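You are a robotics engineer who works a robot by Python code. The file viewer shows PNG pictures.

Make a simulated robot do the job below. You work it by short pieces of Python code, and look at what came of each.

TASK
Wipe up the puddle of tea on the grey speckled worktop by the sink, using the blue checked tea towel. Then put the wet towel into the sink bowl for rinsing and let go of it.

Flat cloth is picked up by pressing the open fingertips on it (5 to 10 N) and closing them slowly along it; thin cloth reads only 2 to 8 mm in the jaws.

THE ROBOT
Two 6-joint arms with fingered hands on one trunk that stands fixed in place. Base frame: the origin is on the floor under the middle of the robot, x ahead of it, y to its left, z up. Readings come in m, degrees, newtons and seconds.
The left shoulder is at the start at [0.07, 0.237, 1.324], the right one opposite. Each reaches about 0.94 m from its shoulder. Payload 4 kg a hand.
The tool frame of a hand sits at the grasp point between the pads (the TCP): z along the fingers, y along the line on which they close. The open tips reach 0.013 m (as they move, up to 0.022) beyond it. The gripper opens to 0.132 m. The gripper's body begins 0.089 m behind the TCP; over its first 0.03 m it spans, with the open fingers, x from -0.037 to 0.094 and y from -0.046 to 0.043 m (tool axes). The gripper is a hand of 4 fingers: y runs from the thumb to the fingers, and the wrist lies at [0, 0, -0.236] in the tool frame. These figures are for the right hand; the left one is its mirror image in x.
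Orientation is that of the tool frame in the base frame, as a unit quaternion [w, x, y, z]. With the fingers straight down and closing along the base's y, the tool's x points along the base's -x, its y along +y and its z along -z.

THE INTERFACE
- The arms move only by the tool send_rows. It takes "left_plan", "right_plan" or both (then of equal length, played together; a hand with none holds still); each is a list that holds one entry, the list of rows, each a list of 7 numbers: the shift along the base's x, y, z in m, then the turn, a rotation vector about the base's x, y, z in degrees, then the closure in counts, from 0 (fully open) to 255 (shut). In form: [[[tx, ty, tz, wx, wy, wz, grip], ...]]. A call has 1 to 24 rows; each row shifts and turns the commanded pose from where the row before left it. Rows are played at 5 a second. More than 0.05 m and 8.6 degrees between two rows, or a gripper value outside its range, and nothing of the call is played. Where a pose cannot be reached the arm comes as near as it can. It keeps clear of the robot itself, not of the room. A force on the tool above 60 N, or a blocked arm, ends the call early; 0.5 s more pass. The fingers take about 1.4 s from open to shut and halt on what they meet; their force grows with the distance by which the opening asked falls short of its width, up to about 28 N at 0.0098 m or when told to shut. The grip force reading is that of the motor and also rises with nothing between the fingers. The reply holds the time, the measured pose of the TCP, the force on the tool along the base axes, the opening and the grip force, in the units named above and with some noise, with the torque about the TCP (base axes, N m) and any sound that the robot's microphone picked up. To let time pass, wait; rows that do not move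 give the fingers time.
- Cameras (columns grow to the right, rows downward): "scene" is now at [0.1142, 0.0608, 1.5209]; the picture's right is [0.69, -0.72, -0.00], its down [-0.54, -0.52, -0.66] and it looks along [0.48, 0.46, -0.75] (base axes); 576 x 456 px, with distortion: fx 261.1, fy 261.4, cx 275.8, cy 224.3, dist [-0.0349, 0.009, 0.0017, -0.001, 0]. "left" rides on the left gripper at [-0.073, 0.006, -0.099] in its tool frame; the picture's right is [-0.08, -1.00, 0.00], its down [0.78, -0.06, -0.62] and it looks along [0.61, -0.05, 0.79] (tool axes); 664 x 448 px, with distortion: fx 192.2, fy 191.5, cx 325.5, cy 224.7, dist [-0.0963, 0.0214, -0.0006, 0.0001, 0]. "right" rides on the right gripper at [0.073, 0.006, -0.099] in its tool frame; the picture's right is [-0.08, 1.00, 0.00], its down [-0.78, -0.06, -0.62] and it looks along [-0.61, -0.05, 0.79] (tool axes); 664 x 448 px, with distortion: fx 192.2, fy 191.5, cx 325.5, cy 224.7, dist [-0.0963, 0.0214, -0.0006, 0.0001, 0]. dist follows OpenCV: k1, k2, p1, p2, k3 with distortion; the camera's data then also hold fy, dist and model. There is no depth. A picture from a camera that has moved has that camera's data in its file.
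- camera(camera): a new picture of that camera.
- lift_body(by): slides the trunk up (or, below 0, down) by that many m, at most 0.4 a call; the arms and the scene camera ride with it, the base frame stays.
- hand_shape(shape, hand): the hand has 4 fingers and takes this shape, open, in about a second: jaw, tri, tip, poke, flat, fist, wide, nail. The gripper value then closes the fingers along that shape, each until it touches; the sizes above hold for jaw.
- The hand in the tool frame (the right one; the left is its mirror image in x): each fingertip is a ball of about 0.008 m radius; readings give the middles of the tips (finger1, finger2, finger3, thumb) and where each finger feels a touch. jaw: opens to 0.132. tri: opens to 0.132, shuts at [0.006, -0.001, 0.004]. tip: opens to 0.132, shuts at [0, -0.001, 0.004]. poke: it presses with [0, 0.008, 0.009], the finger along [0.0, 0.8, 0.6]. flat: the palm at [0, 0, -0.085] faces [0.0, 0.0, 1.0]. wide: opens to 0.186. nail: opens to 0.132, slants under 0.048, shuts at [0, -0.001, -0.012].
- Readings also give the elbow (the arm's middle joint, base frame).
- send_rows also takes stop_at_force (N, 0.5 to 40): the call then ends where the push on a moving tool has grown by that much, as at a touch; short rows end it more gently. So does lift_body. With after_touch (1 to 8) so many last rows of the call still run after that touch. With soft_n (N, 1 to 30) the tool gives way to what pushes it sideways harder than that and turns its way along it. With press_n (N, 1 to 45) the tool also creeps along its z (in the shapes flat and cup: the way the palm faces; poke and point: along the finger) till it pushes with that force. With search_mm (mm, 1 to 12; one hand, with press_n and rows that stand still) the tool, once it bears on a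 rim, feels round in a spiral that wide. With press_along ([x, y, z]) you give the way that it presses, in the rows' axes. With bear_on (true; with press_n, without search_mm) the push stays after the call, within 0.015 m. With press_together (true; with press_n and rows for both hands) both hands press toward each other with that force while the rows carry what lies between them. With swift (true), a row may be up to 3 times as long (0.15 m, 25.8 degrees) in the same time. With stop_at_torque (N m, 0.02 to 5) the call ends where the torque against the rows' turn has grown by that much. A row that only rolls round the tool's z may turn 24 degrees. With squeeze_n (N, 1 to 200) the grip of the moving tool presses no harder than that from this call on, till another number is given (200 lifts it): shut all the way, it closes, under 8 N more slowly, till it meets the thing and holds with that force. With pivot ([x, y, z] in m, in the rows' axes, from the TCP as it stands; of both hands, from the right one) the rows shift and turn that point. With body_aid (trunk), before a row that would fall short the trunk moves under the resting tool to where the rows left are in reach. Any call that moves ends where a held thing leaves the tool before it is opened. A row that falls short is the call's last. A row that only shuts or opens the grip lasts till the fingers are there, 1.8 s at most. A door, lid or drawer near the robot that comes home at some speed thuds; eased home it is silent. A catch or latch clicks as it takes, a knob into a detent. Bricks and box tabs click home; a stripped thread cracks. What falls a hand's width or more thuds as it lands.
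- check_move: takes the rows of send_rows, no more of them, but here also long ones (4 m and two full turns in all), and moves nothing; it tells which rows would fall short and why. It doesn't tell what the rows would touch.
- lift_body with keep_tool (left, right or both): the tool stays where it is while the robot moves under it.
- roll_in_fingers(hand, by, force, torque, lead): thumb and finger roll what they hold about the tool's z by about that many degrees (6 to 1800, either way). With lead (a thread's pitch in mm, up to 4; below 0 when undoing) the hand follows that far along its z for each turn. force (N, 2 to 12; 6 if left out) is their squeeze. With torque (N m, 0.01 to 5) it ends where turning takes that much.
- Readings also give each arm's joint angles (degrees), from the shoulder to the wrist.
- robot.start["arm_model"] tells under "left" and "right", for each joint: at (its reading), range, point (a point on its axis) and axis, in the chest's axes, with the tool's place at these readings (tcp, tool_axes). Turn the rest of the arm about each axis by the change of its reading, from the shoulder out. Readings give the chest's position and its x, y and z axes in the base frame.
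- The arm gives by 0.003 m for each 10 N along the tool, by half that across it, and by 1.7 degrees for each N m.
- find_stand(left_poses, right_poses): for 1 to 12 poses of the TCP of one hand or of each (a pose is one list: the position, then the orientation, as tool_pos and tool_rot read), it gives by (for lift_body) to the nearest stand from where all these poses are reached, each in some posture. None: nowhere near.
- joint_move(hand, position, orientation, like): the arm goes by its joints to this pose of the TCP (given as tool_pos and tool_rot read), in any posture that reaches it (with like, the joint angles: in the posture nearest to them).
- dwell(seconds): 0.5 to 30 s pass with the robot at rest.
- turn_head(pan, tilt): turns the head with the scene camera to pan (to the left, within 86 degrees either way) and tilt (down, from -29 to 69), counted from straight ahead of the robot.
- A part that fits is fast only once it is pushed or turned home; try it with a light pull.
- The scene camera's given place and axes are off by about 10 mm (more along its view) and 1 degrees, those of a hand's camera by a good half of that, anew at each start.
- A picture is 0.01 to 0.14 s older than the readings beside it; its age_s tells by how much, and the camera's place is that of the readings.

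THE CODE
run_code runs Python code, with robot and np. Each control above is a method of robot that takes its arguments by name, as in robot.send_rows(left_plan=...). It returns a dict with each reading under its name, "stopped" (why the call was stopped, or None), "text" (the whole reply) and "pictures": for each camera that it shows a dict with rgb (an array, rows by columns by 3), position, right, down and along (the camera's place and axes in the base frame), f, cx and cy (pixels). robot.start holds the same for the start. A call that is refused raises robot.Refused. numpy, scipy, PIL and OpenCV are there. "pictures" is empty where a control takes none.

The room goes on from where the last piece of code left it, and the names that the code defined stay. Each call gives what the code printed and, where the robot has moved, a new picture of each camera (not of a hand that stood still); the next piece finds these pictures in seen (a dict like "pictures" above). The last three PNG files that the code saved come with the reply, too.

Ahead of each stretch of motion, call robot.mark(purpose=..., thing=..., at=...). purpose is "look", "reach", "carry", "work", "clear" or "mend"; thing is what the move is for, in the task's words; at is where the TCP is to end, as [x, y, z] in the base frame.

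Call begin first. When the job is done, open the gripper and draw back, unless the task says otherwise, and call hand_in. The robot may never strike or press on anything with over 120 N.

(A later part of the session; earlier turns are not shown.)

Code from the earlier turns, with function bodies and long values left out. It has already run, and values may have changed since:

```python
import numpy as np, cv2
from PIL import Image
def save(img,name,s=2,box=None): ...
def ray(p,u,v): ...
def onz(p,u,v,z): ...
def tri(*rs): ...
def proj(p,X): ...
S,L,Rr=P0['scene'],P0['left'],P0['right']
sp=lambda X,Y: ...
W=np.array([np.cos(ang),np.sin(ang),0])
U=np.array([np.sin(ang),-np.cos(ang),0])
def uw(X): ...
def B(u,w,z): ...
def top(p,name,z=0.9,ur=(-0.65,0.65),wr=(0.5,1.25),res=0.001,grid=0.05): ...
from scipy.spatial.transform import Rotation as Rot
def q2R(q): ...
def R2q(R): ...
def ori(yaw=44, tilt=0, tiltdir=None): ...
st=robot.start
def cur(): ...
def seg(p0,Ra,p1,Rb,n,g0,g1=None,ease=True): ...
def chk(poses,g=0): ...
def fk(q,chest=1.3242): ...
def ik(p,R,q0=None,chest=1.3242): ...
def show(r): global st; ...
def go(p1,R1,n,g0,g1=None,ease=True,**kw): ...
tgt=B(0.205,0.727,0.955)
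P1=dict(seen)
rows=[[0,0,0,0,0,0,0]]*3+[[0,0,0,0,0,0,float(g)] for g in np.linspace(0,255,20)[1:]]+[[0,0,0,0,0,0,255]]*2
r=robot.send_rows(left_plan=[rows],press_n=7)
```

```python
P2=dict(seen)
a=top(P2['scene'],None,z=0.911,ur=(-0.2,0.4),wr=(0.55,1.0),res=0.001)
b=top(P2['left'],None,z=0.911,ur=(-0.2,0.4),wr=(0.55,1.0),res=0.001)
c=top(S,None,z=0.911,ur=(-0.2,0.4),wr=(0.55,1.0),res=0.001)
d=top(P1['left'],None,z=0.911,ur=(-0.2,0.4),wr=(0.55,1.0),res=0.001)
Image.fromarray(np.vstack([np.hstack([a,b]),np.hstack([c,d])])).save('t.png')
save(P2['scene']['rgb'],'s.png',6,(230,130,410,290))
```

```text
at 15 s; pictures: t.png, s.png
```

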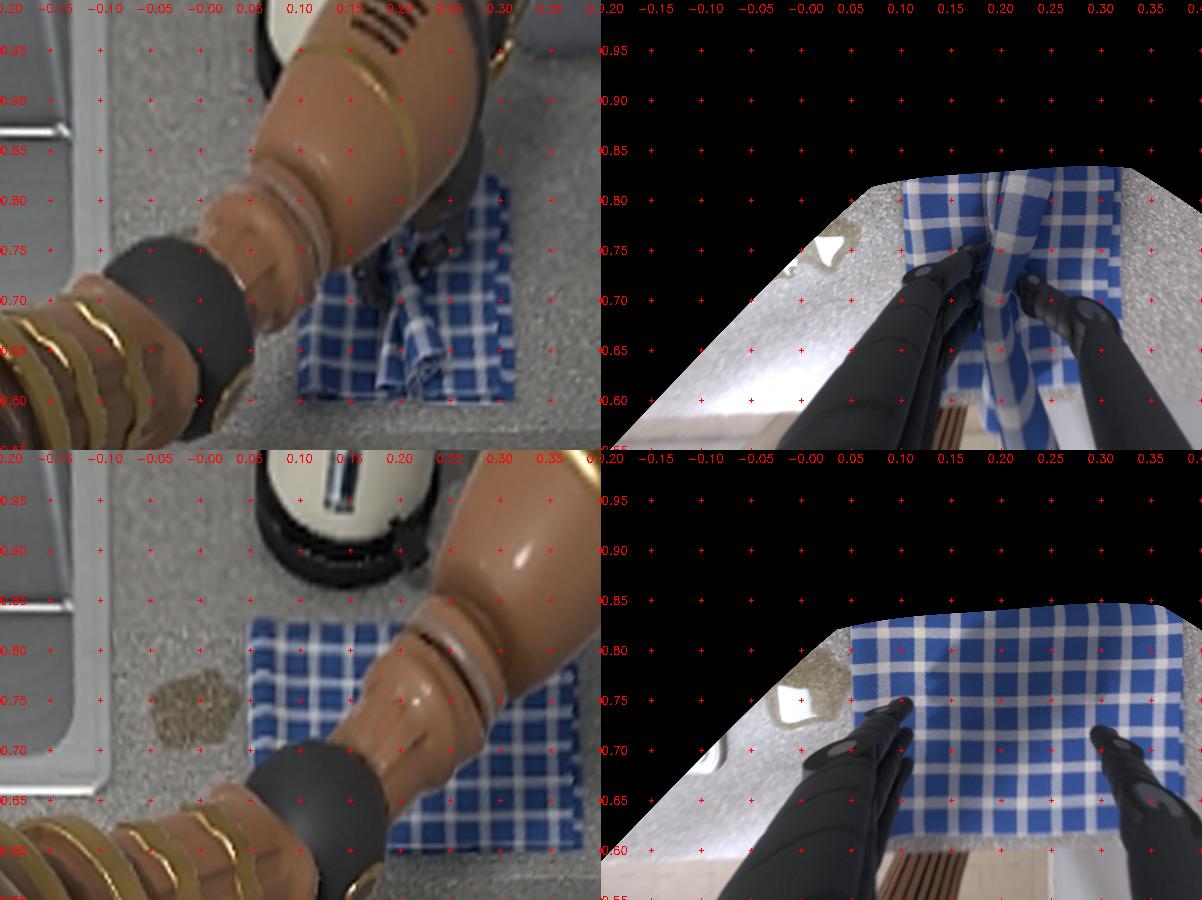

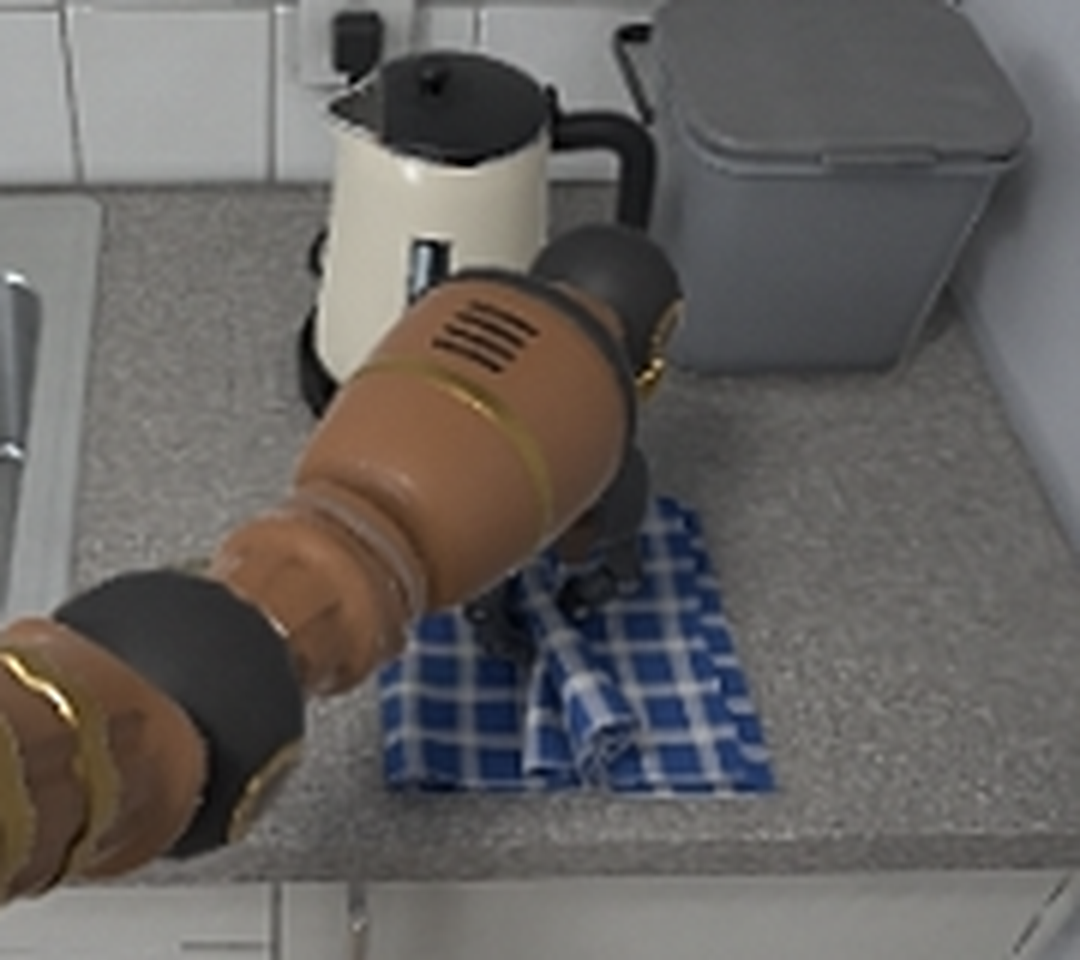

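```python
from scipy.interpolate import CubicSpline
def path_rows(pts,n,g,Rs=None,ease=0.5):
    p,R=cur(); pts=np.array([p]+[np.array(x) for x in pts])
    s=np.r_[0,np.cumsum(np.linalg.norm(np.diff(pts,axis=0),axis=1))]
    from scipy.interpolate import PchipInterpolator
    cs=PchipInterpolator(s,pts); t=np.linspace(0,1,n+1); t=(ease*0.5*(1-np.cos(np.pi*t))+(1-ease)*t)*s[-1]
    P=cs(t)
    if Rs is None: Rs=[R]*(len(pts)-1)
    from scipy.spatial.transform import Slerp
    RR=Slerp(s,Rot.concatenate([R]+list(Rs)))(np.clip(t,0,s[-1]))
    gs=np.full(n,g) if np.isscalar(g) else g
    return [[*map(float,P[i+1]-P[i]),*map(float,(RR[i+1]*RR[i].inv()).as_rotvec(degrees=True)),float(gs[i])] for i in range(n)]
end=B(0.045,0.735,0.933)
robot.mark(purpose='carry',thing='blue checked tea towel to the puddle of tea',at=[float(x) for x in end])
rows=path_rows([B(0.19,0.728,0.95),B(0.13,0.732,0.962),B(0.065,0.735,0.952),end],12,255)
r=robot.send_rows(left_plan=[rows]); show(r)
```

```text
t 18.2 stopped None uw [0.0443 0.7339] z 0.9307 F [0.3, 0.1, 2.6] M [-0.03, 0.0, 0.0] open 0.0139 gf 28.2 q [23.3, 28.3, 0.0, 69.2, 25.9, -94.6, 124.0]
   tips [[-0.0226, 0.0116, 0.0039], [0.0006, 0.0132, 0.0037], [0.0231, 0.01, 0.0031], [-0.0002, -0.0103, -0.0002]]
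at 19 s; pictures: scene, left
```

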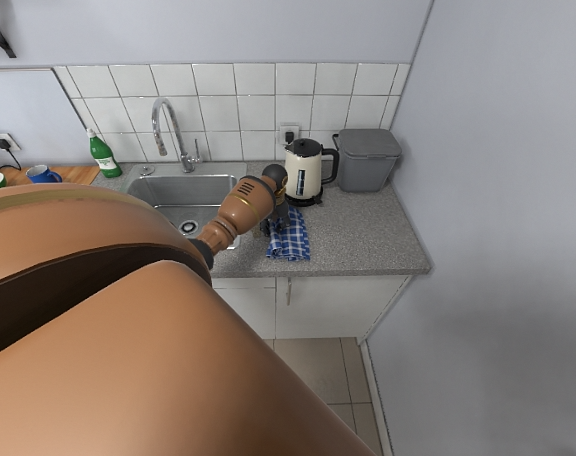

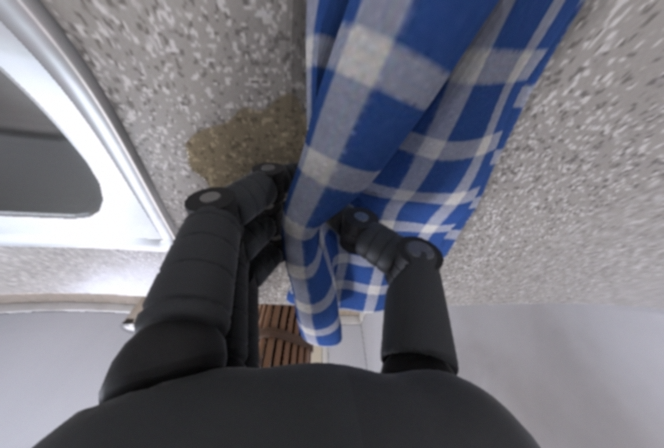

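```python
P3=dict(seen)
a=top(P3['scene'],None,z=0.911,ur=(-0.2,0.25),wr=(0.55,1.0),res=0.0007)
b=top(P3['left'],None,z=0.911,ur=(-0.2,0.25),wr=(0.55,1.0),res=0.0007)
Image.fromarray(np.hstack([a,b])).save('t.png')
save(P3['left']['rgb'],'l.png',2)
```

```text
at 19 s; pictures: t.png, l.png
```

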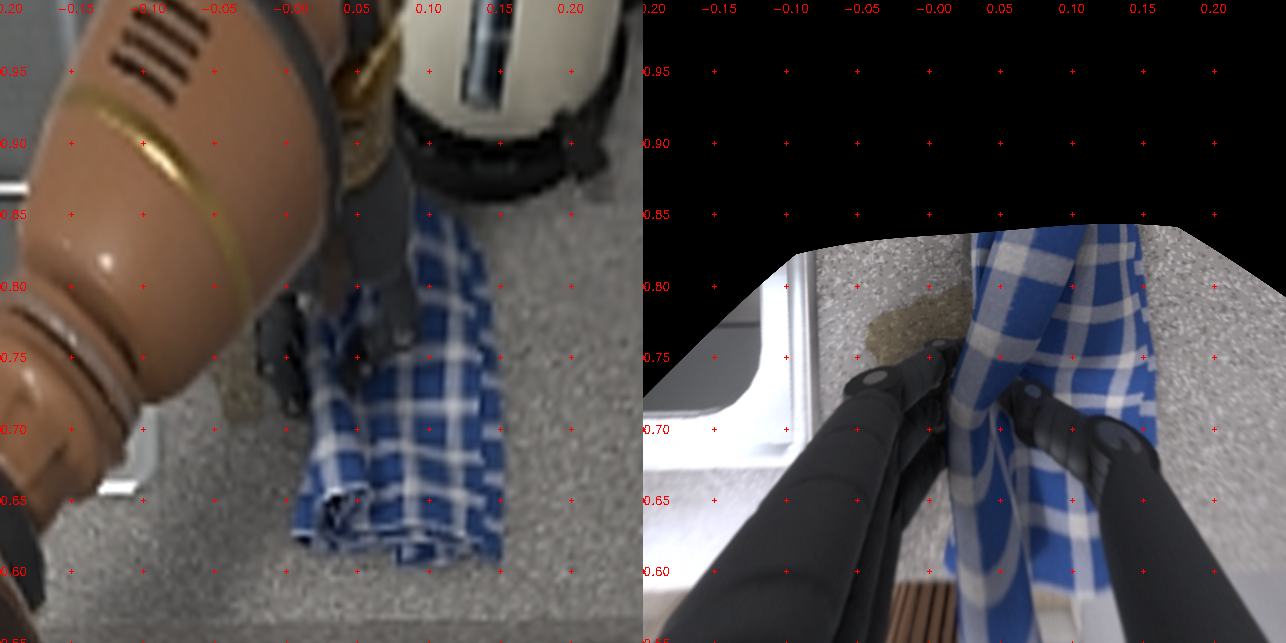

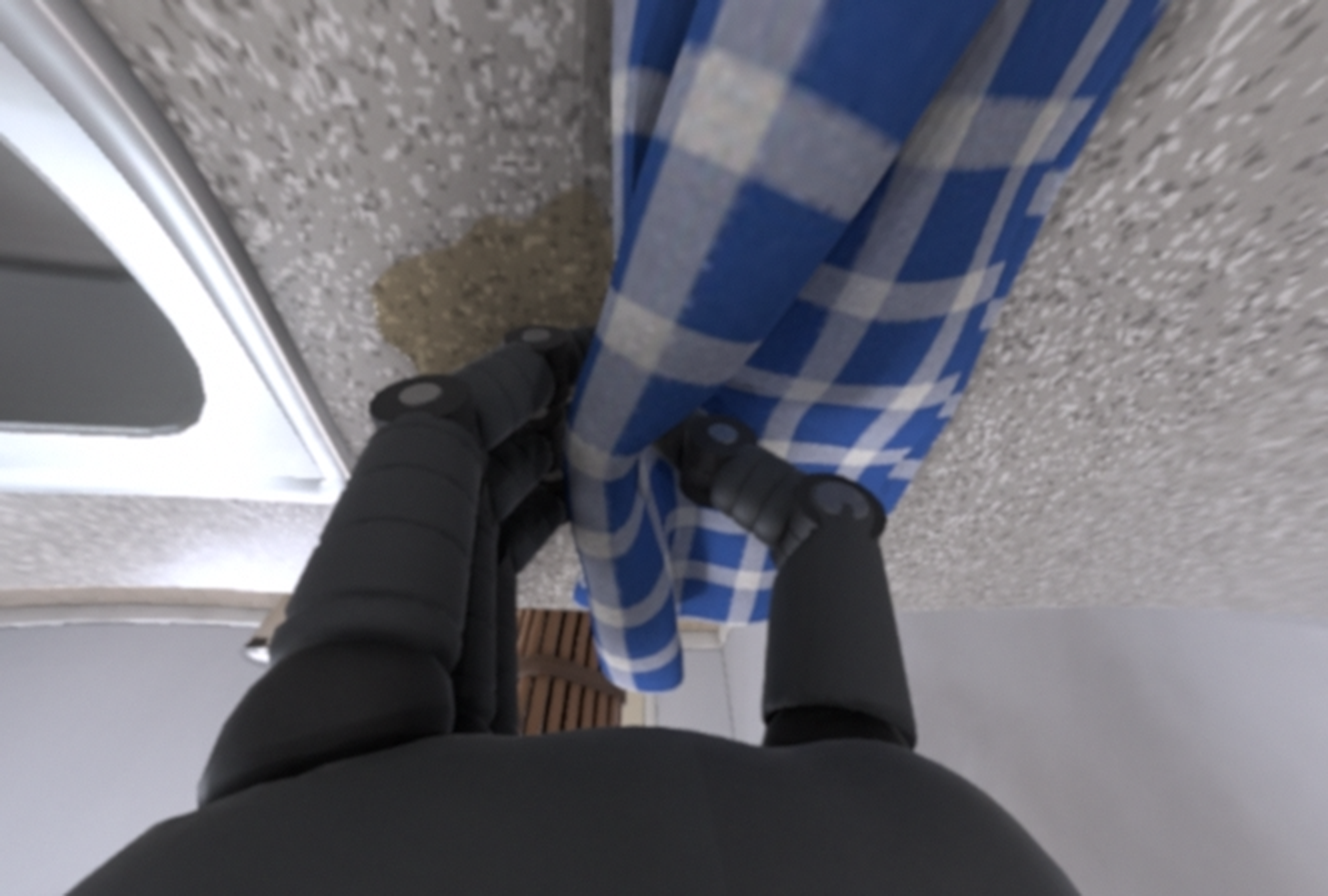

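```python
z=cur()[0][2]
end=B(-0.055,0.757,z)
robot.mark(purpose='work',thing='wipe up the puddle of tea with the towel',at=[float(x) for x in end])
rows=[[0,0,0,0,0,0,255]]+path_rows([B(0.025,0.752,z),B(0.0,0.757,z),end],16,255,ease=0.3)
r=robot.send_rows(left_plan=[rows],press_n=5); show(r)
```

```text
t 22.5 stopped None uw [-0.0528  0.7586] z 0.9264 F [1.7, -1.7, 4.9] M [-0.06, -0.09, -0.01] open 0.0138 gf 27.6 q [16.8, 39.7, 0.0, 68.3, 37.8, -89.5, 120.1]
   tips [[-0.0226, 0.0116, 0.0039], [0.0, 0.0138, 0.0043], [0.0222, 0.0119, 0.0039], [0.0001, -0.0097, 0.0001]]
at 23 s; pictures: scene, left
```

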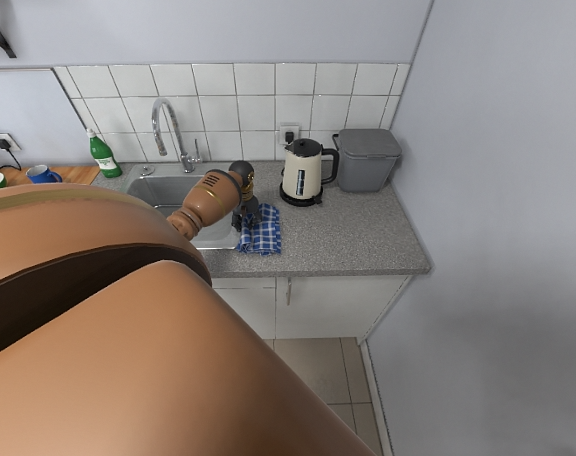

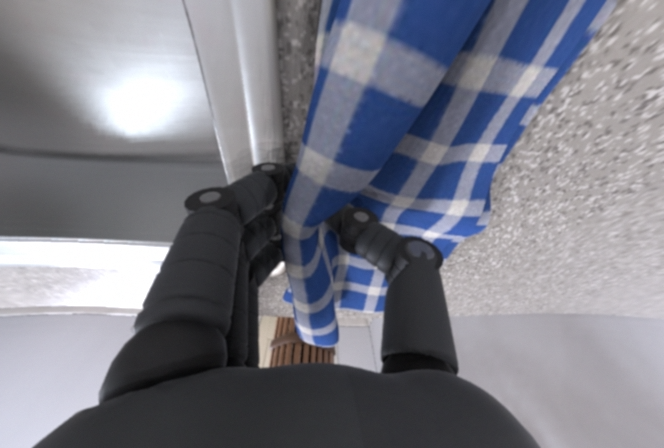

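```python
z=cur()[0][2]
end=B(-0.052,0.74,z)
robot.mark(purpose='work',thing='wipe up the puddle of tea with the towel',at=[float(x) for x in end])
rows=path_rows([B(-0.04,0.779,z),B(0.0,0.777,z),B(0.028,0.757,z),B(0.024,0.735,z),B(-0.01,0.73,z),end],24,255,ease=0.2)
r=robot.send_rows(left_plan=[rows],press_n=5); show(r)
save(r['pictures']['scene']['rgb'],'s.png',6,(180,130,360,290)) if r['pictures'] else None
```

```text
t 27.9 stopped None uw [-0.0512  0.7383] z 0.9243 F [1.4, -2.3, 4.4] M [-0.07, -0.05, 0.0] open 0.0134 gf 28.2 q [13.0, 40.4, 0.0, 73.6, 39.3, -90.1, 123.2]
   tips [[-0.0226, 0.0116, 0.0039], [0.0, 0.0138, 0.0043], [0.0222, 0.0119, 0.0039], [0.0001, -0.0097, 0.0001]]
at 28 s; pictures: scene, left
```

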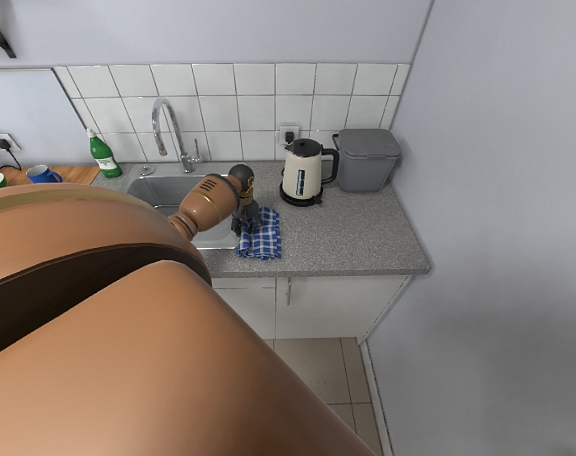

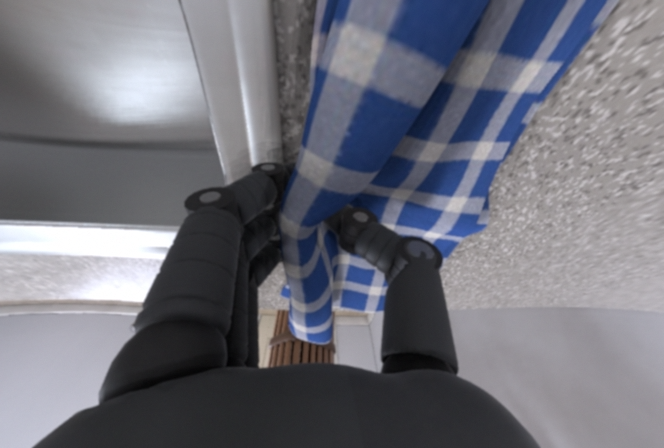

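```python
S2=P3['scene']
save(S2['rgb'],'s.png',8,(110,85,260,255))
q=np.array(st['left_joint angles'])
for nm,p,R in [('up1',B(-.05,.75,1.03),ori(44,6,50)),('up',B(-.10,.79,1.10),ori(44,14,50)),('mid',B(-.2,.83,1.10),ori(44,18,55)),('s',B(-.255,.85,1.04),ori(44,22,55)),('s',B(-.26,.86,.94),ori(44,26,55)),('down',B(-.26,.86,.85),ori(44,30,55))]:
    q,e=ik(p,R,q,1.444); pts=fk(q,1.444)[2]; print(nm,q.round(0),round(e,4),uw(pts[3]),pts[3][2].round(3),'wrist',uw(pts[5]),pts[5][2].round(3))
rows=path_rows([B(-.05,.75,1.03),B(-.10,.79,1.10),B(-.2,.83,1.10)],14,255,[ori(44,6,50),ori(44,14,50),ori(44,18,55)])
c=robot.check_move(left_plan=[rows]); print(c['text'])
```

```text
up1 [ 12.  49.   0.  88.  44. -97. 132.] 0.0 [-0.2597  0.4598] 1.22 wrist [-0.0474  0.7254] 1.265
up [  8.  64.   0.  92.  53. -90. 135.] 0.0 [-0.3176  0.4756] 1.293 wrist [-0.094   0.7331] 1.329
mid [-19.  90.   0.  84.  76. -60. 134.] 0.0011 [-0.3592  0.4848] 1.434 wrist [-0.1853  0.7594] 1.325
s [-17.  80.   0.  76.  67. -55. 127.] 0.0 [-0.3682  0.4676] 1.375 wrist [-0.2381  0.7631] 1.259
s [ -3.  59.   0.  63.  46. -53. 118.] 0.0 [-0.3279  0.4443] 1.259 wrist [-0.2402  0.7583] 1.152
down [  6.  47.   0.  47.  35. -40. 111.] 0.0 [-0.2718  0.4375] 1.205 wrist [-0.2374  0.744 ] 1.055
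left hand would fall short: row 14 (row 14: the arm can't take that pose from this posture; short by 0.004 m and 0.0 degrees; the last pose is in reach with the trunk moved by -0.25 m; with body_aid the robot looks for a place from which the rows are in reach)
left fingertips at the last pose, as now bent (base frame): [[0.466, 0.746, 1.103], [0.448, 0.733, 1.097], [0.434, 0.716, 1.089], [0.463, 0.716, 1.099]]
at 28 s; pictures: scene, s.png
```

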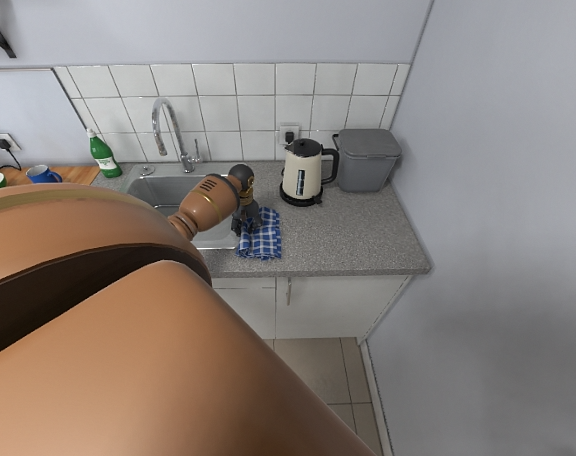

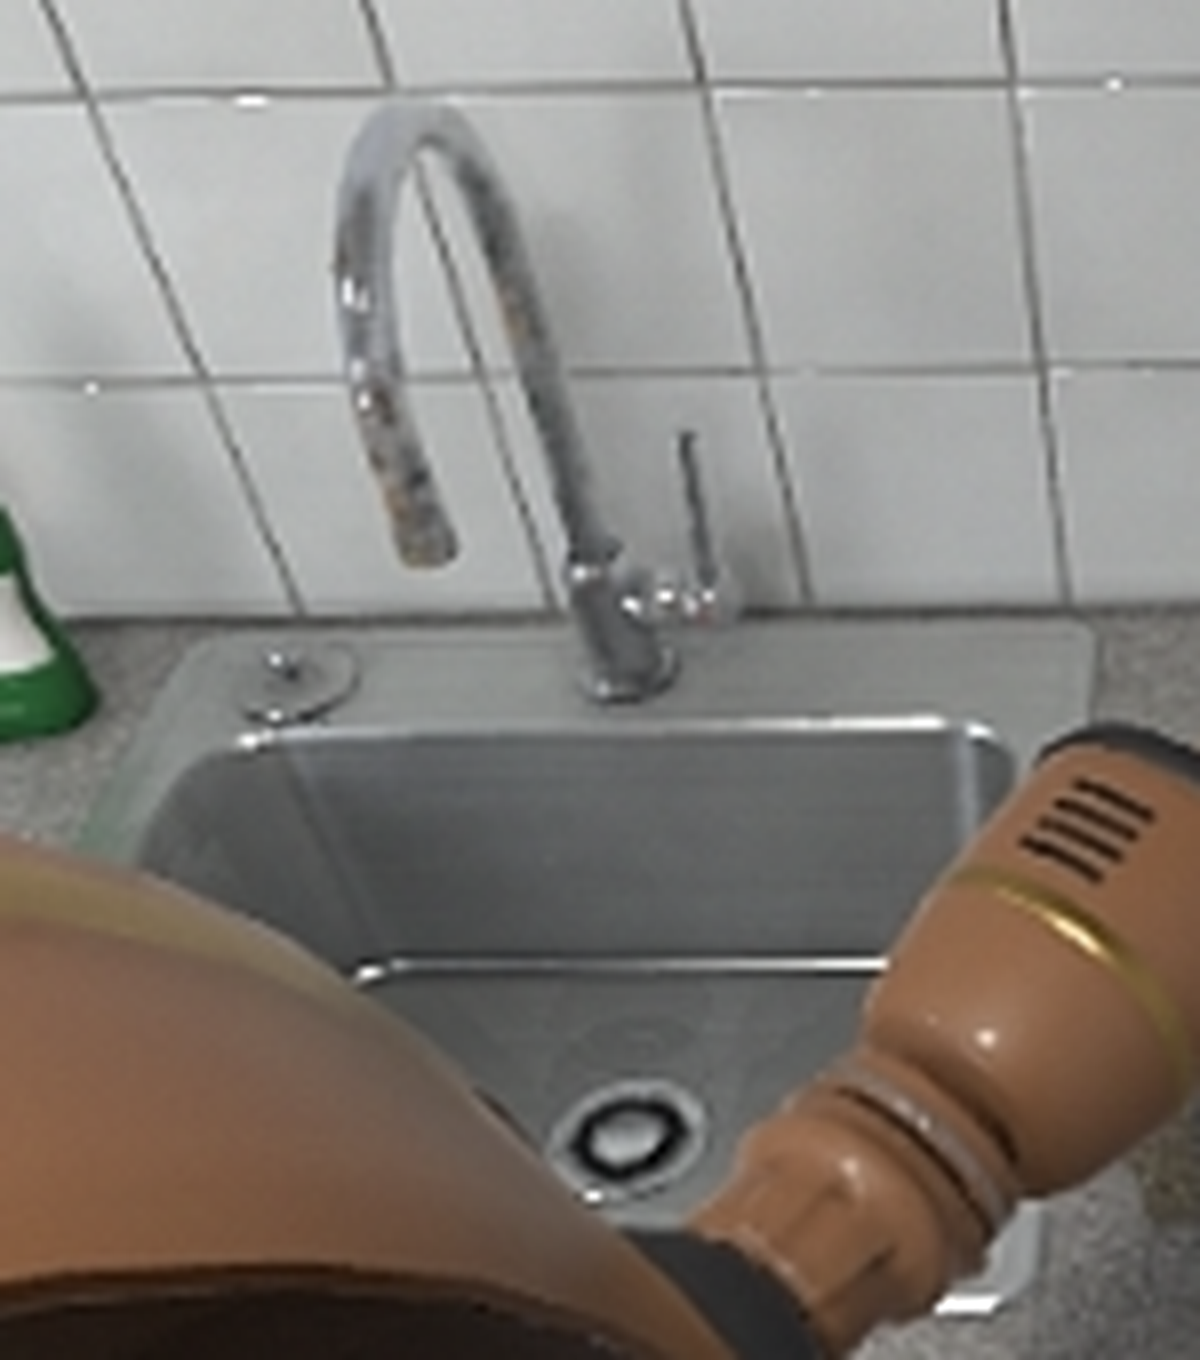

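```python
print('spout',[ (uw(x),x[2],e) for x,e in [tri(ray(S,*sp(320,322)),ray(S2,110+428/8-.5,85+555/8-.5))]])
wps=[B(-.05,.748,1.02),B(-.09,.785,1.095),B(-.2,.845,1.10)]; Rs=[ori(44,3,80),ori(44,8,80),ori(44,12,80)]
q=np.array(st['left_joint angles'])
for p,R in list(zip(wps,Rs))+[(B(-.255,.865,1.04),ori(44,16,80)),(B(-.26,.865,.94),ori(44,22,70)),(B(-.26,.865,.85),ori(44,28,60))]:
    q,e=ik(p,R,q,1.444); print(q.round(0),round(e,4))
rows=path_rows(wps,14,255,Rs)
c=robot.check_move(left_plan=[rows]); print(c['text'])
if 'short' not in c['text'].split('\n')[0] or 'no row' in c['text']:
    robot.mark(purpose='carry',thing='wet towel to the sink bowl',at=[float(x) for x in B(-.26,.865,.85)])
    r=robot.send_rows(left_plan=[rows]); show(r)
```

```text
spout [(array([-0.3547,  0.9096]), np.float64(1.122547425014568), [0.0001, 0.0001])]
[  15.   46.    0.   84.   42. -100.  129.] 0.0
[  18.   54.    0.   85.   45. -103.  128.] 0.0
[ 16.  64.   0.  72.  50. -92. 117.] 0.0
[ 12.  63.   0.  63.  47. -80. 111.] 0.0
[  8.  55.   0.  57.  39. -63. 112.] 0.0
[ 11.  46.   0.  42.  33. -43. 109.] 0.0
every row is in reach
left fingertips at the last pose, as now bent (base frame): [[0.477, 0.757, 1.101], [0.458, 0.743, 1.097], [0.444, 0.726, 1.093], [0.474, 0.726, 1.098]]
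t 31.4 stopped None uw [-0.2021  0.8474] z 1.0991 F [-0.2, 0.2, -0.3] M [0.02, -0.02, 0.02] open 0.0133 gf 27.8 q [15.3, 64.7, 0.0, 71.9, 50.4, -91.6, 116.9]
   tips [[-0.0226, 0.0116, 0.0039], [0.0, 0.0138, 0.0043], [0.0239, 0.0111, 0.0034], [0.0001, -0.0097, 0.0001]]
at 32 s; pictures: scene, left
```

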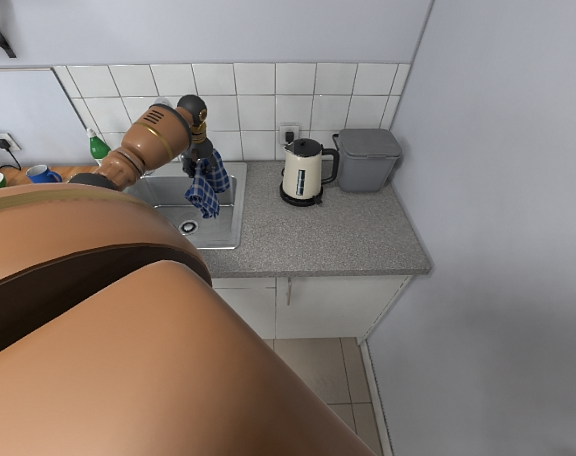

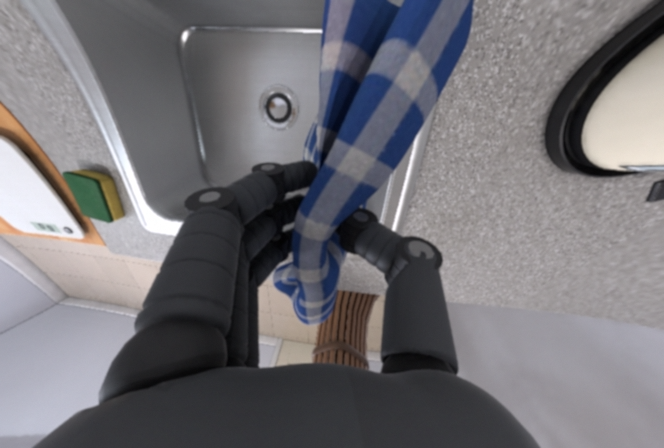

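```python
P4=dict(seen)
ims=[robot.camera(camera='scene')['pictures']['scene'] for i in range(4)]
Sav=dict(ims[0]); Sav['rgb']=np.mean([i['rgb'] for i in ims],axis=0)
a=top(Sav,None,z=0.911,ur=(-0.2,0.25),wr=(0.55,1.0),res=0.0007,grid=0)
b=top(P4['left'],None,z=0.911,ur=(-0.2,0.25),wr=(0.55,1.0),res=0.0007,grid=0)
Image.fromarray(np.hstack([a,b])).save('t.png')
save(Sav['rgb'],'s.png',6,(150,130,350,290))
top(P4['left'],'tl.png',z=0.915,ur=(-0.7,0.2),wr=(0.55,1.15),res=0.001)
x,e=tri(ray(S2,110+630/8-.5,85+1138/8-.5),ray(P4['left'],278.5,106)); print('drain',uw(x),x[2],e)
```

```text
drain [-0.3719  0.9334] 0.7038040639165178 [0.0035, 0.0035]
at 33 s; pictures: t.png, s.png, tl.png
```

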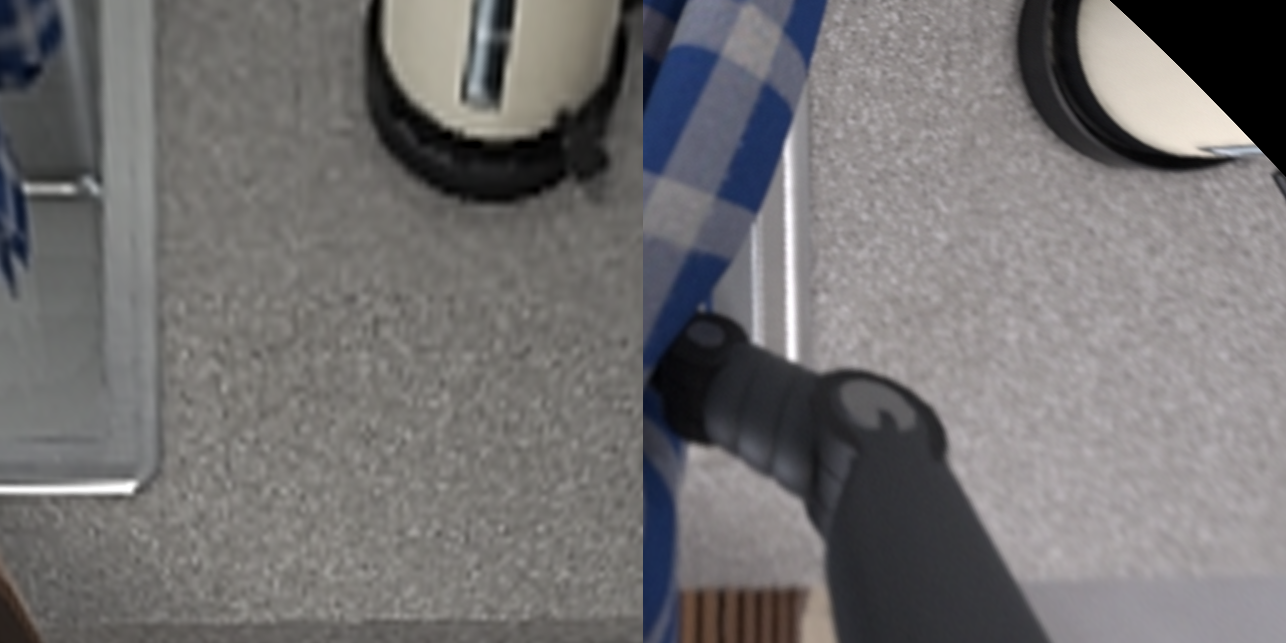

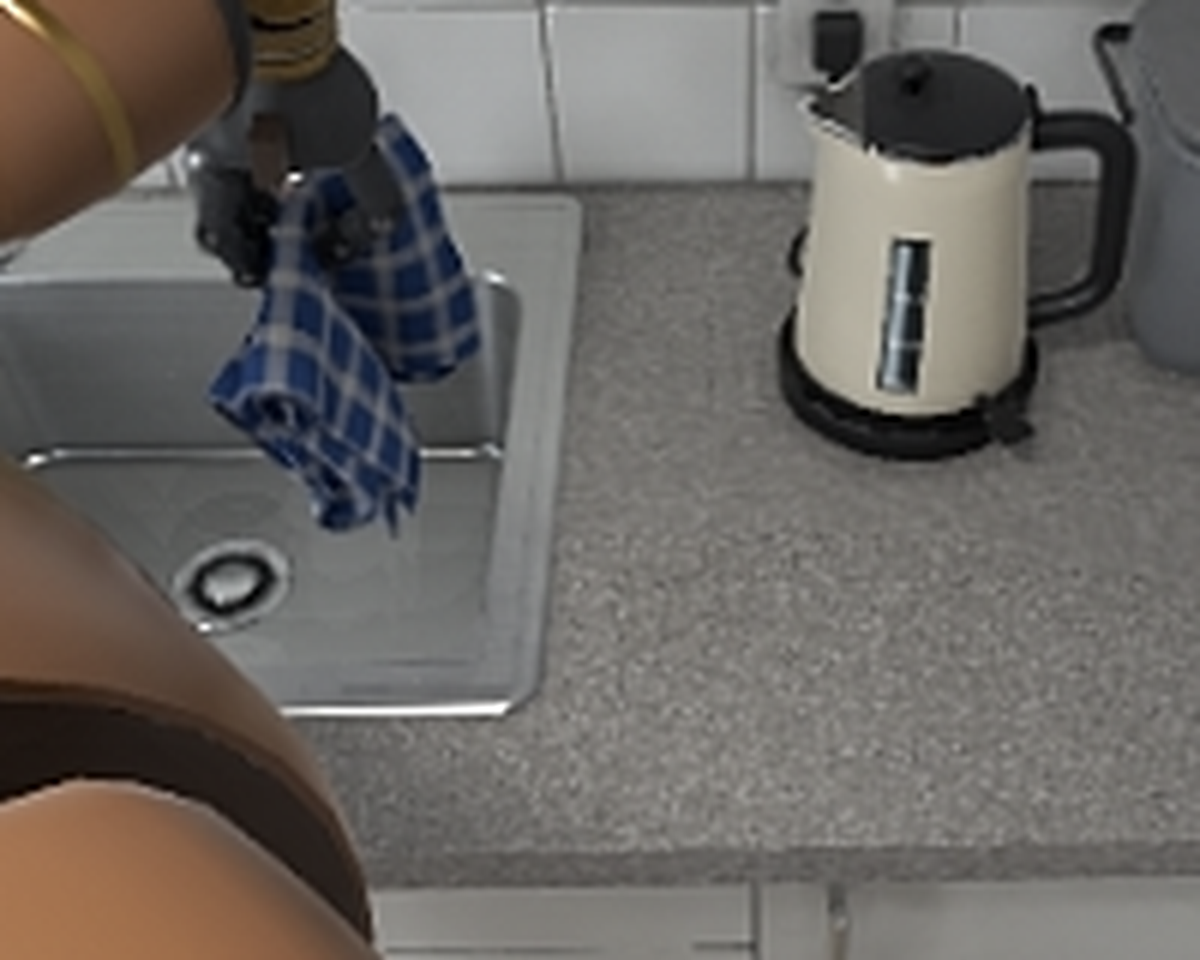

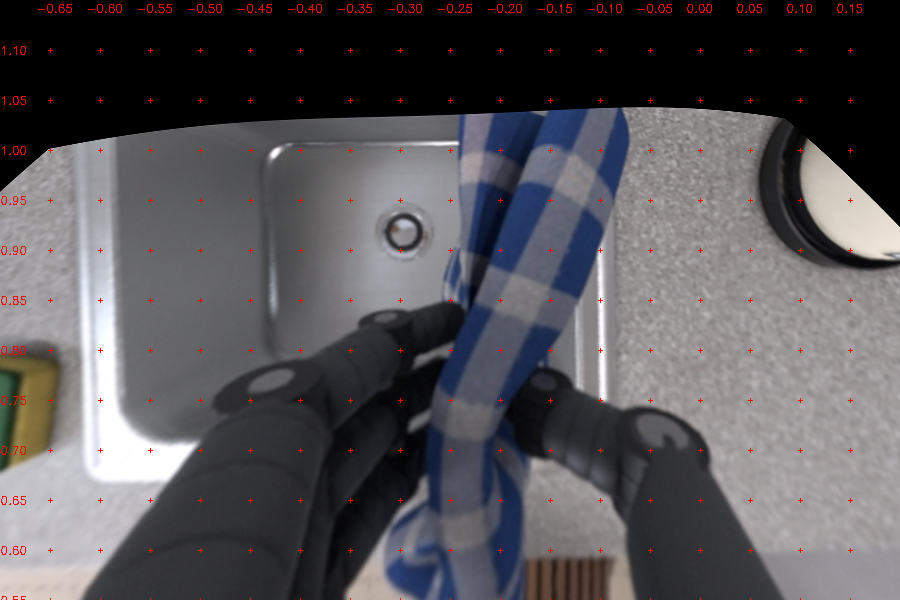

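```python
def chroma(p):
    im=top(p,None,z=0.911,ur=(-0.15,0.25),wr=(0.58,0.95),res=0.001,grid=0).astype(float)
    im=cv2.GaussianBlur(im,(0,0),2)
    c=(im[...,0]+im[...,1]-2*im[...,2])/(im.sum(-1)+1)
    c=c-np.median(c[20:60,90:170])
    return np.clip(100+c*800,0,255).astype(np.uint8)
Image.fromarray(np.hstack([chroma(S),chroma(Sav),chroma(P4['left'])])).save('c.png')
```

```text
at 33 s; pictures: c.png
```

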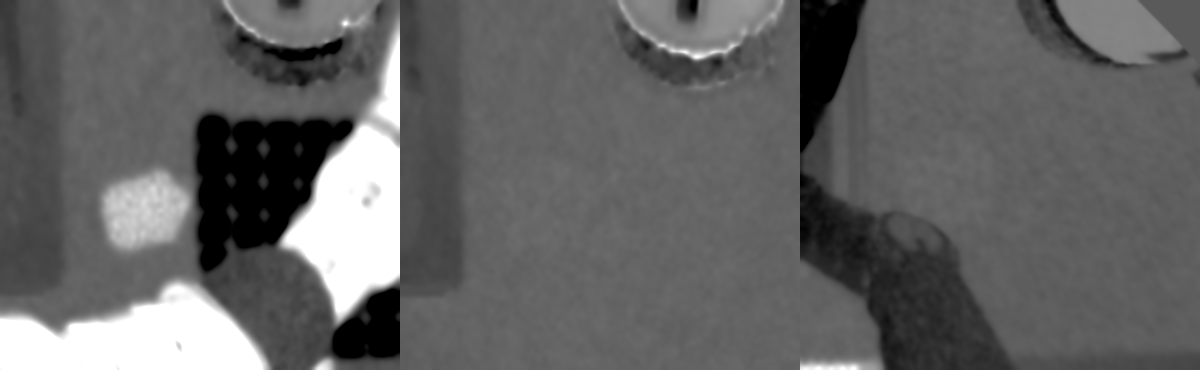

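```python
Ls=[robot.camera(camera='left')['pictures']['left'] for i in range(8)]
Lav=dict(Ls[0]); Lav['rgb']=np.mean([i['rgb'] for i in Ls],axis=0)
ims+= [robot.camera(camera='scene')['pictures']['scene'] for i in range(8)]
Sav['rgb']=np.mean([i['rgb'] for i in ims],axis=0)
def chroma2(p,gain=5000):
    rgb=np.asarray(p['rgb'],float); g=cv2.GaussianBlur(rgb,(0,0),1.0)
    c=(g[...,0]+g[...,1]-2*g[...,2])/(g.sum(-1)+1)
    us=np.arange(-.15,.25,.001); ws=np.arange(.95,.58,-.001); uu,ww=np.meshgrid(us,ws)
    X=uu[...,None]*U+ww[...,None]*W+np.array([0,0,.911]); px=proj(p,X.reshape(-1,3)).astype(np.float32)
    c=cv2.remap(c.astype(np.float32),px[:,0].reshape(uu.shape),px[:,1].reshape(uu.shape),cv2.INTER_LINEAR)
    c=cv2.GaussianBlur(c,(0,0),2); c=c-np.median(c[50:100,90:190])
    print('puddle area',c[160:200,130:180].mean().round(4))
    return np.clip(100+c*gain,0,255).astype(np.uint8)
Image.fromarray(np.hstack([chroma2(S),chroma2(Sav),chroma2(Lav)])).save('c.png')
save(Lav['rgb'],'l.png',4,(380,80,620,320))
```

```text
puddle area 0.0668
puddle area 0.0046
puddle area 0.0028
at 33 s; pictures: c.png, l.png
```

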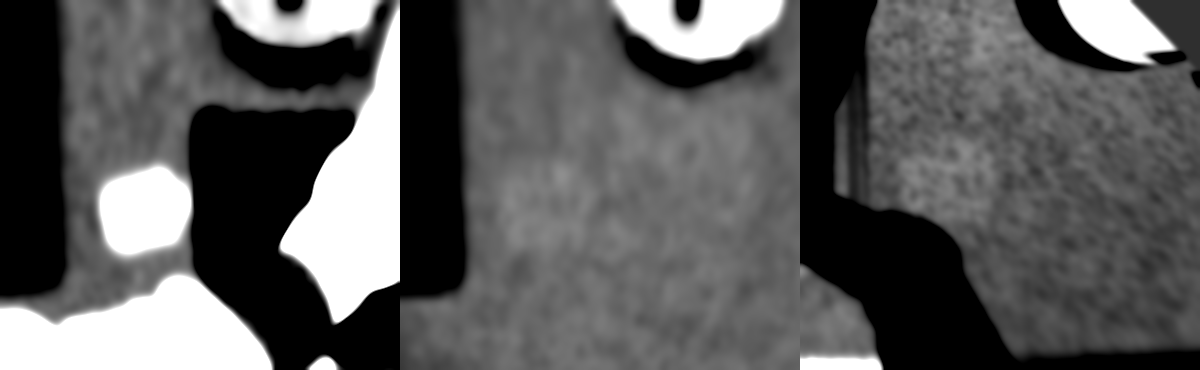

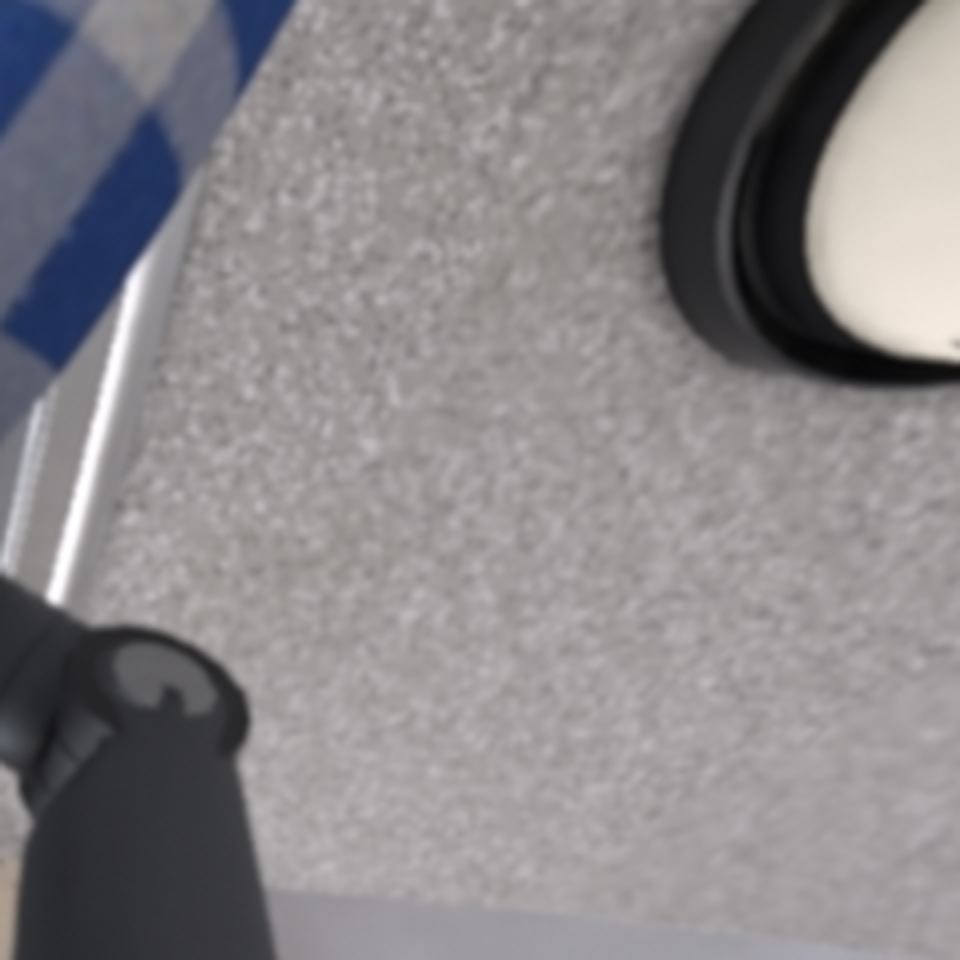

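```python
def rect(p):
    rgb=np.asarray(p['rgb'],np.float32)
    us=np.arange(-.15,.25,.001); ws=np.arange(.95,.58,-.001); uu,ww=np.meshgrid(us,ws)
    X=uu[...,None]*U+ww[...,None]*W+np.array([0,0,.911]); px=proj(p,X.reshape(-1,3)).astype(np.float32)
    return cv2.remap(rgb,px[:,0].reshape(uu.shape),px[:,1].reshape(uu.shape),cv2.INTER_LINEAR)
A=rect(S); cA=cv2.GaussianBlur((A[...,0]+A[...,1]-2*A[...,2])/(A.sum(-1)+1),(0,0),2)
m=np.zeros(cA.shape,np.uint8); m[155:260,90:195]=(cA[155:260,90:195]>0.07)
inn=cv2.erode(m,np.ones((13,13)))>0; ring=(cv2.dilate(m,np.ones((45,45)))>0)&~(cv2.dilate(m,np.ones((17,17)))>0)
def resid(p,nm,rg=None):
    I=rect(p); rg=ring if rg is None else rg
    a,b=I[inn].mean(0),I[rg].mean(0); ch=lambda v:(v[0]+v[1]-2*v[2])/v.sum()
    print(nm,a,b,'ratio',a/b,'dchroma',round(float(ch(a)-ch(b)),4))
rg0=ring.copy(); rg0[:,180:]=False; rg0[255:]=False
resid(S,'start',rg0); resid(Sav,'now')
I=rect(Lav); ch=lambda v:(v[0]+v[1]-2*v[2])/v.sum()
print('left',ch(I[155:200,120:180].mean((0,1))),ch(I[100:130,110:190].mean((0,1))),ch(I[150:200,205:240].mean((0,1))))
I=rect(P3['left']); print('left before',I[165:185,125:165].mean((0,1)),I[125:145,100:140].mean((0,1)),ch(I[165:185,125:165].mean((0,1))),ch(I[125:145,100:140].mean((0,1))))
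```

```text
start [100.959   93.1069  77.1488] [129.018  126.5087 122.4294] ratio [0.7825 0.736  0.6301] dchroma 0.1184
now [121.8191 119.2252 114.8774] [124.9606 122.6012 118.7059] ratio [0.9749 0.9725 0.9677] dchroma 0.004
left 0.013293301 0.008404807 0.0072607975
left before [84.2784 76.4569 66.0395] [146.1496 141.5803 141.7822] 0.12636441 0.00969842
at 33 s; pictures: none, as the robot has not moved
```

```python
def prof(p,r0,r1):
    I=rect(p); v=I[r0:r1].mean(0); v=cv2.blur(v[None],(10,1))[0]
    return ((v[:,0]+v[:,1]-2*v[:,2])/v.sum(1))[75:235:10]*1000
np.set_printoptions(precision=1,suppress=True,linewidth=200)
print('u  ',np.arange(-75,85,10))
print('S0 ',prof(S,185,235))
print('S  ',prof(Sav,185,235)-0.5*(prof(Sav,120,155)+prof(Sav,262,290)))
print('Sb ',prof(Sav,180,205)-0.5*(prof(Sav,120,155)+prof(Sav,262,290)))
print('Sf ',prof(Sav,215,240)-0.5*(prof(Sav,120,155)+prof(Sav,262,290)))
print('L  ',prof(Lav,160,203)-prof(Lav,100,135))
np.set_printoptions(precision=4,suppress=True)
```

```text
u   [-75 -65 -55 -45 -35 -25 -15  -5   5  15  25  35  45  55  65  75]
S0  [  25.2   26.6   27.1   80.4  137.4  147.9  150.4  154.8  151.   145.8  125.6   81.6   -2.2 -224.2 -361.7 -212.2]
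S   [-0.7 -0.3 -0.5  5.3  8.2  5.8  3.6  3.8  3.6  3.1  2.3  2.3  1.1 -0.4  2.  -0.7]
Sb  [-0.2  0.4  0.8  6.3  8.   6.1  3.   3.5  3.7  3.8  1.2  2.8  2.  -1.   1.2 -1.5]
Sf  [-1.2 -0.5 -0.5  3.9  8.5  6.   4.5  4.7  5.2  2.8  3.9  1.1  0.5  1.7  4.4  1. ]
L   [-1.8 -2.2 -3.6  5.9  6.4  5.3  5.1  5.8  6.6  4.3  2.1  4.2  1.9 -0.5  1.3 -1.2]
at 33 s; pictures: none, as the robot has not moved
```

```python
end=B(-0.04,0.757,0.936)
robot.mark(purpose='work',thing='wipe up the last film of tea with the towel',at=[float(x) for x in end])
wps=[B(-.06,.78,1.09),B(0.025,.757,1.03),B(0.0,.757,0.97),end]; Rs=[ori(44,5,80),ori(44),ori(44),ori(44)]
rows=path_rows(wps,16,255,Rs)
c=robot.check_move(left_plan=[rows]); print(c['text'])
if c['text'].startswith('every row'):
    r=robot.send_rows(left_plan=[rows]); show(r)
```

```text
every row is in reach
left fingertips at the last pose, as now bent (base frame): [[0.524, 0.577, 0.932], [0.506, 0.563, 0.932], [0.491, 0.545, 0.934], [0.522, 0.547, 0.936]]
t 36.9 stopped None uw [-0.0407  0.7552] z 0.9357 F [-0.3, 0.0, 0.1] M [0.0, -0.05, 0.0] open 0.0126 gf 28.2 q [18.2, 38.7, 0.0, 69.3, 36.7, -92.2, 121.4]
   tips [[-0.0235, 0.0104, 0.0043], [0.0001, 0.0129, 0.0048], [0.0239, 0.0111, 0.0034], [0.0001, -0.0097, 0.0001]]
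at 37 s; pictures: scene, left
```

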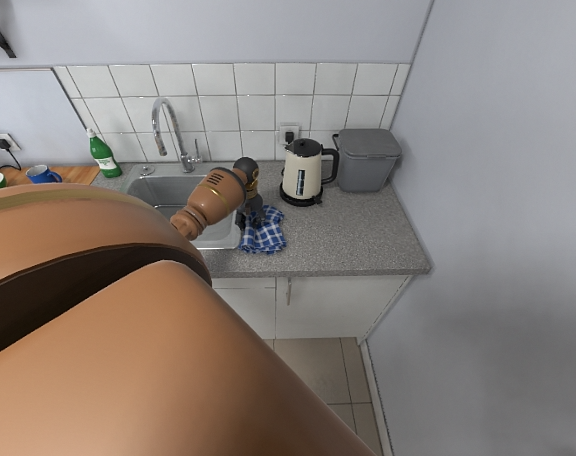

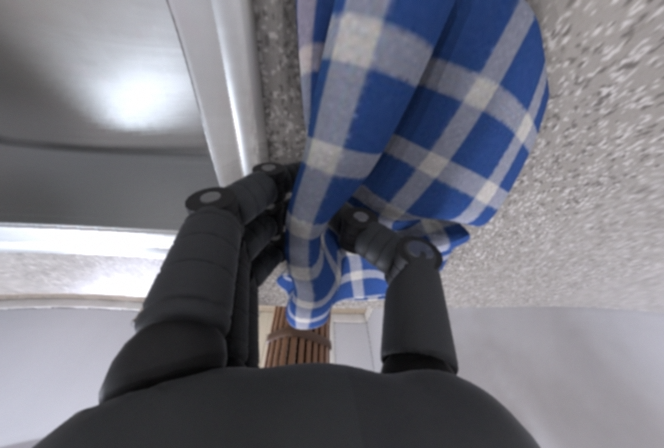

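```python
z=0.927
rows=path_rows([B(-0.047,0.765,z),B(-0.052,0.785,z),B(-0.03,0.788,z),B(-0.018,0.76,z),B(-0.03,0.732,z),B(-0.054,0.735,z),B(-0.056,0.765,z)],22,255,ease=0.15)
robot.mark(purpose='work',thing='wipe up the last film of tea with the towel',at=[float(x) for x in B(-0.054,0.75,0.925)])
r=robot.send_rows(left_plan=[rows],press_n=6); show(r)
if r['stopped'] is None:
    z=cur()[0][2]
    rows=path_rows([B(-0.04,0.782,z),B(-0.005,0.775,z),B(0.012,0.755,z),B(-0.005,0.737,z),B(-0.054,0.75,z)],20,255,ease=0.15)
    r=robot.send_rows(left_plan=[rows],press_n=6); show(r)
```

```text
t 42.1 stopped None uw [-0.0554  0.7647] z 0.9269 F [-2.6, -1.0, 5.6] M [-0.03, -0.01, -0.03] open 0.0127 gf 28.3 q [18.9, 39.4, 0.0, 65.1, 37.2, -89.8, 118.5]
   tips [[-0.023, 0.0116, 0.0041], [-0.0005, 0.0141, 0.0053], [0.0227, 0.0114, 0.0044], [0.0001, -0.0097, 0.0001]]
t 46.8 stopped None uw [-0.0532  0.7503] z 0.9254 F [0.3, -2.5, 6.0] M [-0.08, -0.03, -0.03] open 0.0127 gf 28.0 q [15.9, 39.8, 0.0, 69.6, 38.4, -90.2, 121.1]
   tips [[-0.023, 0.0116, 0.0041], [-0.0003, 0.012, 0.0044], [0.0227, 0.0114, 0.0044], [0.0001, -0.0097, 0.0001]]
at 47 s; pictures: scene, left
```

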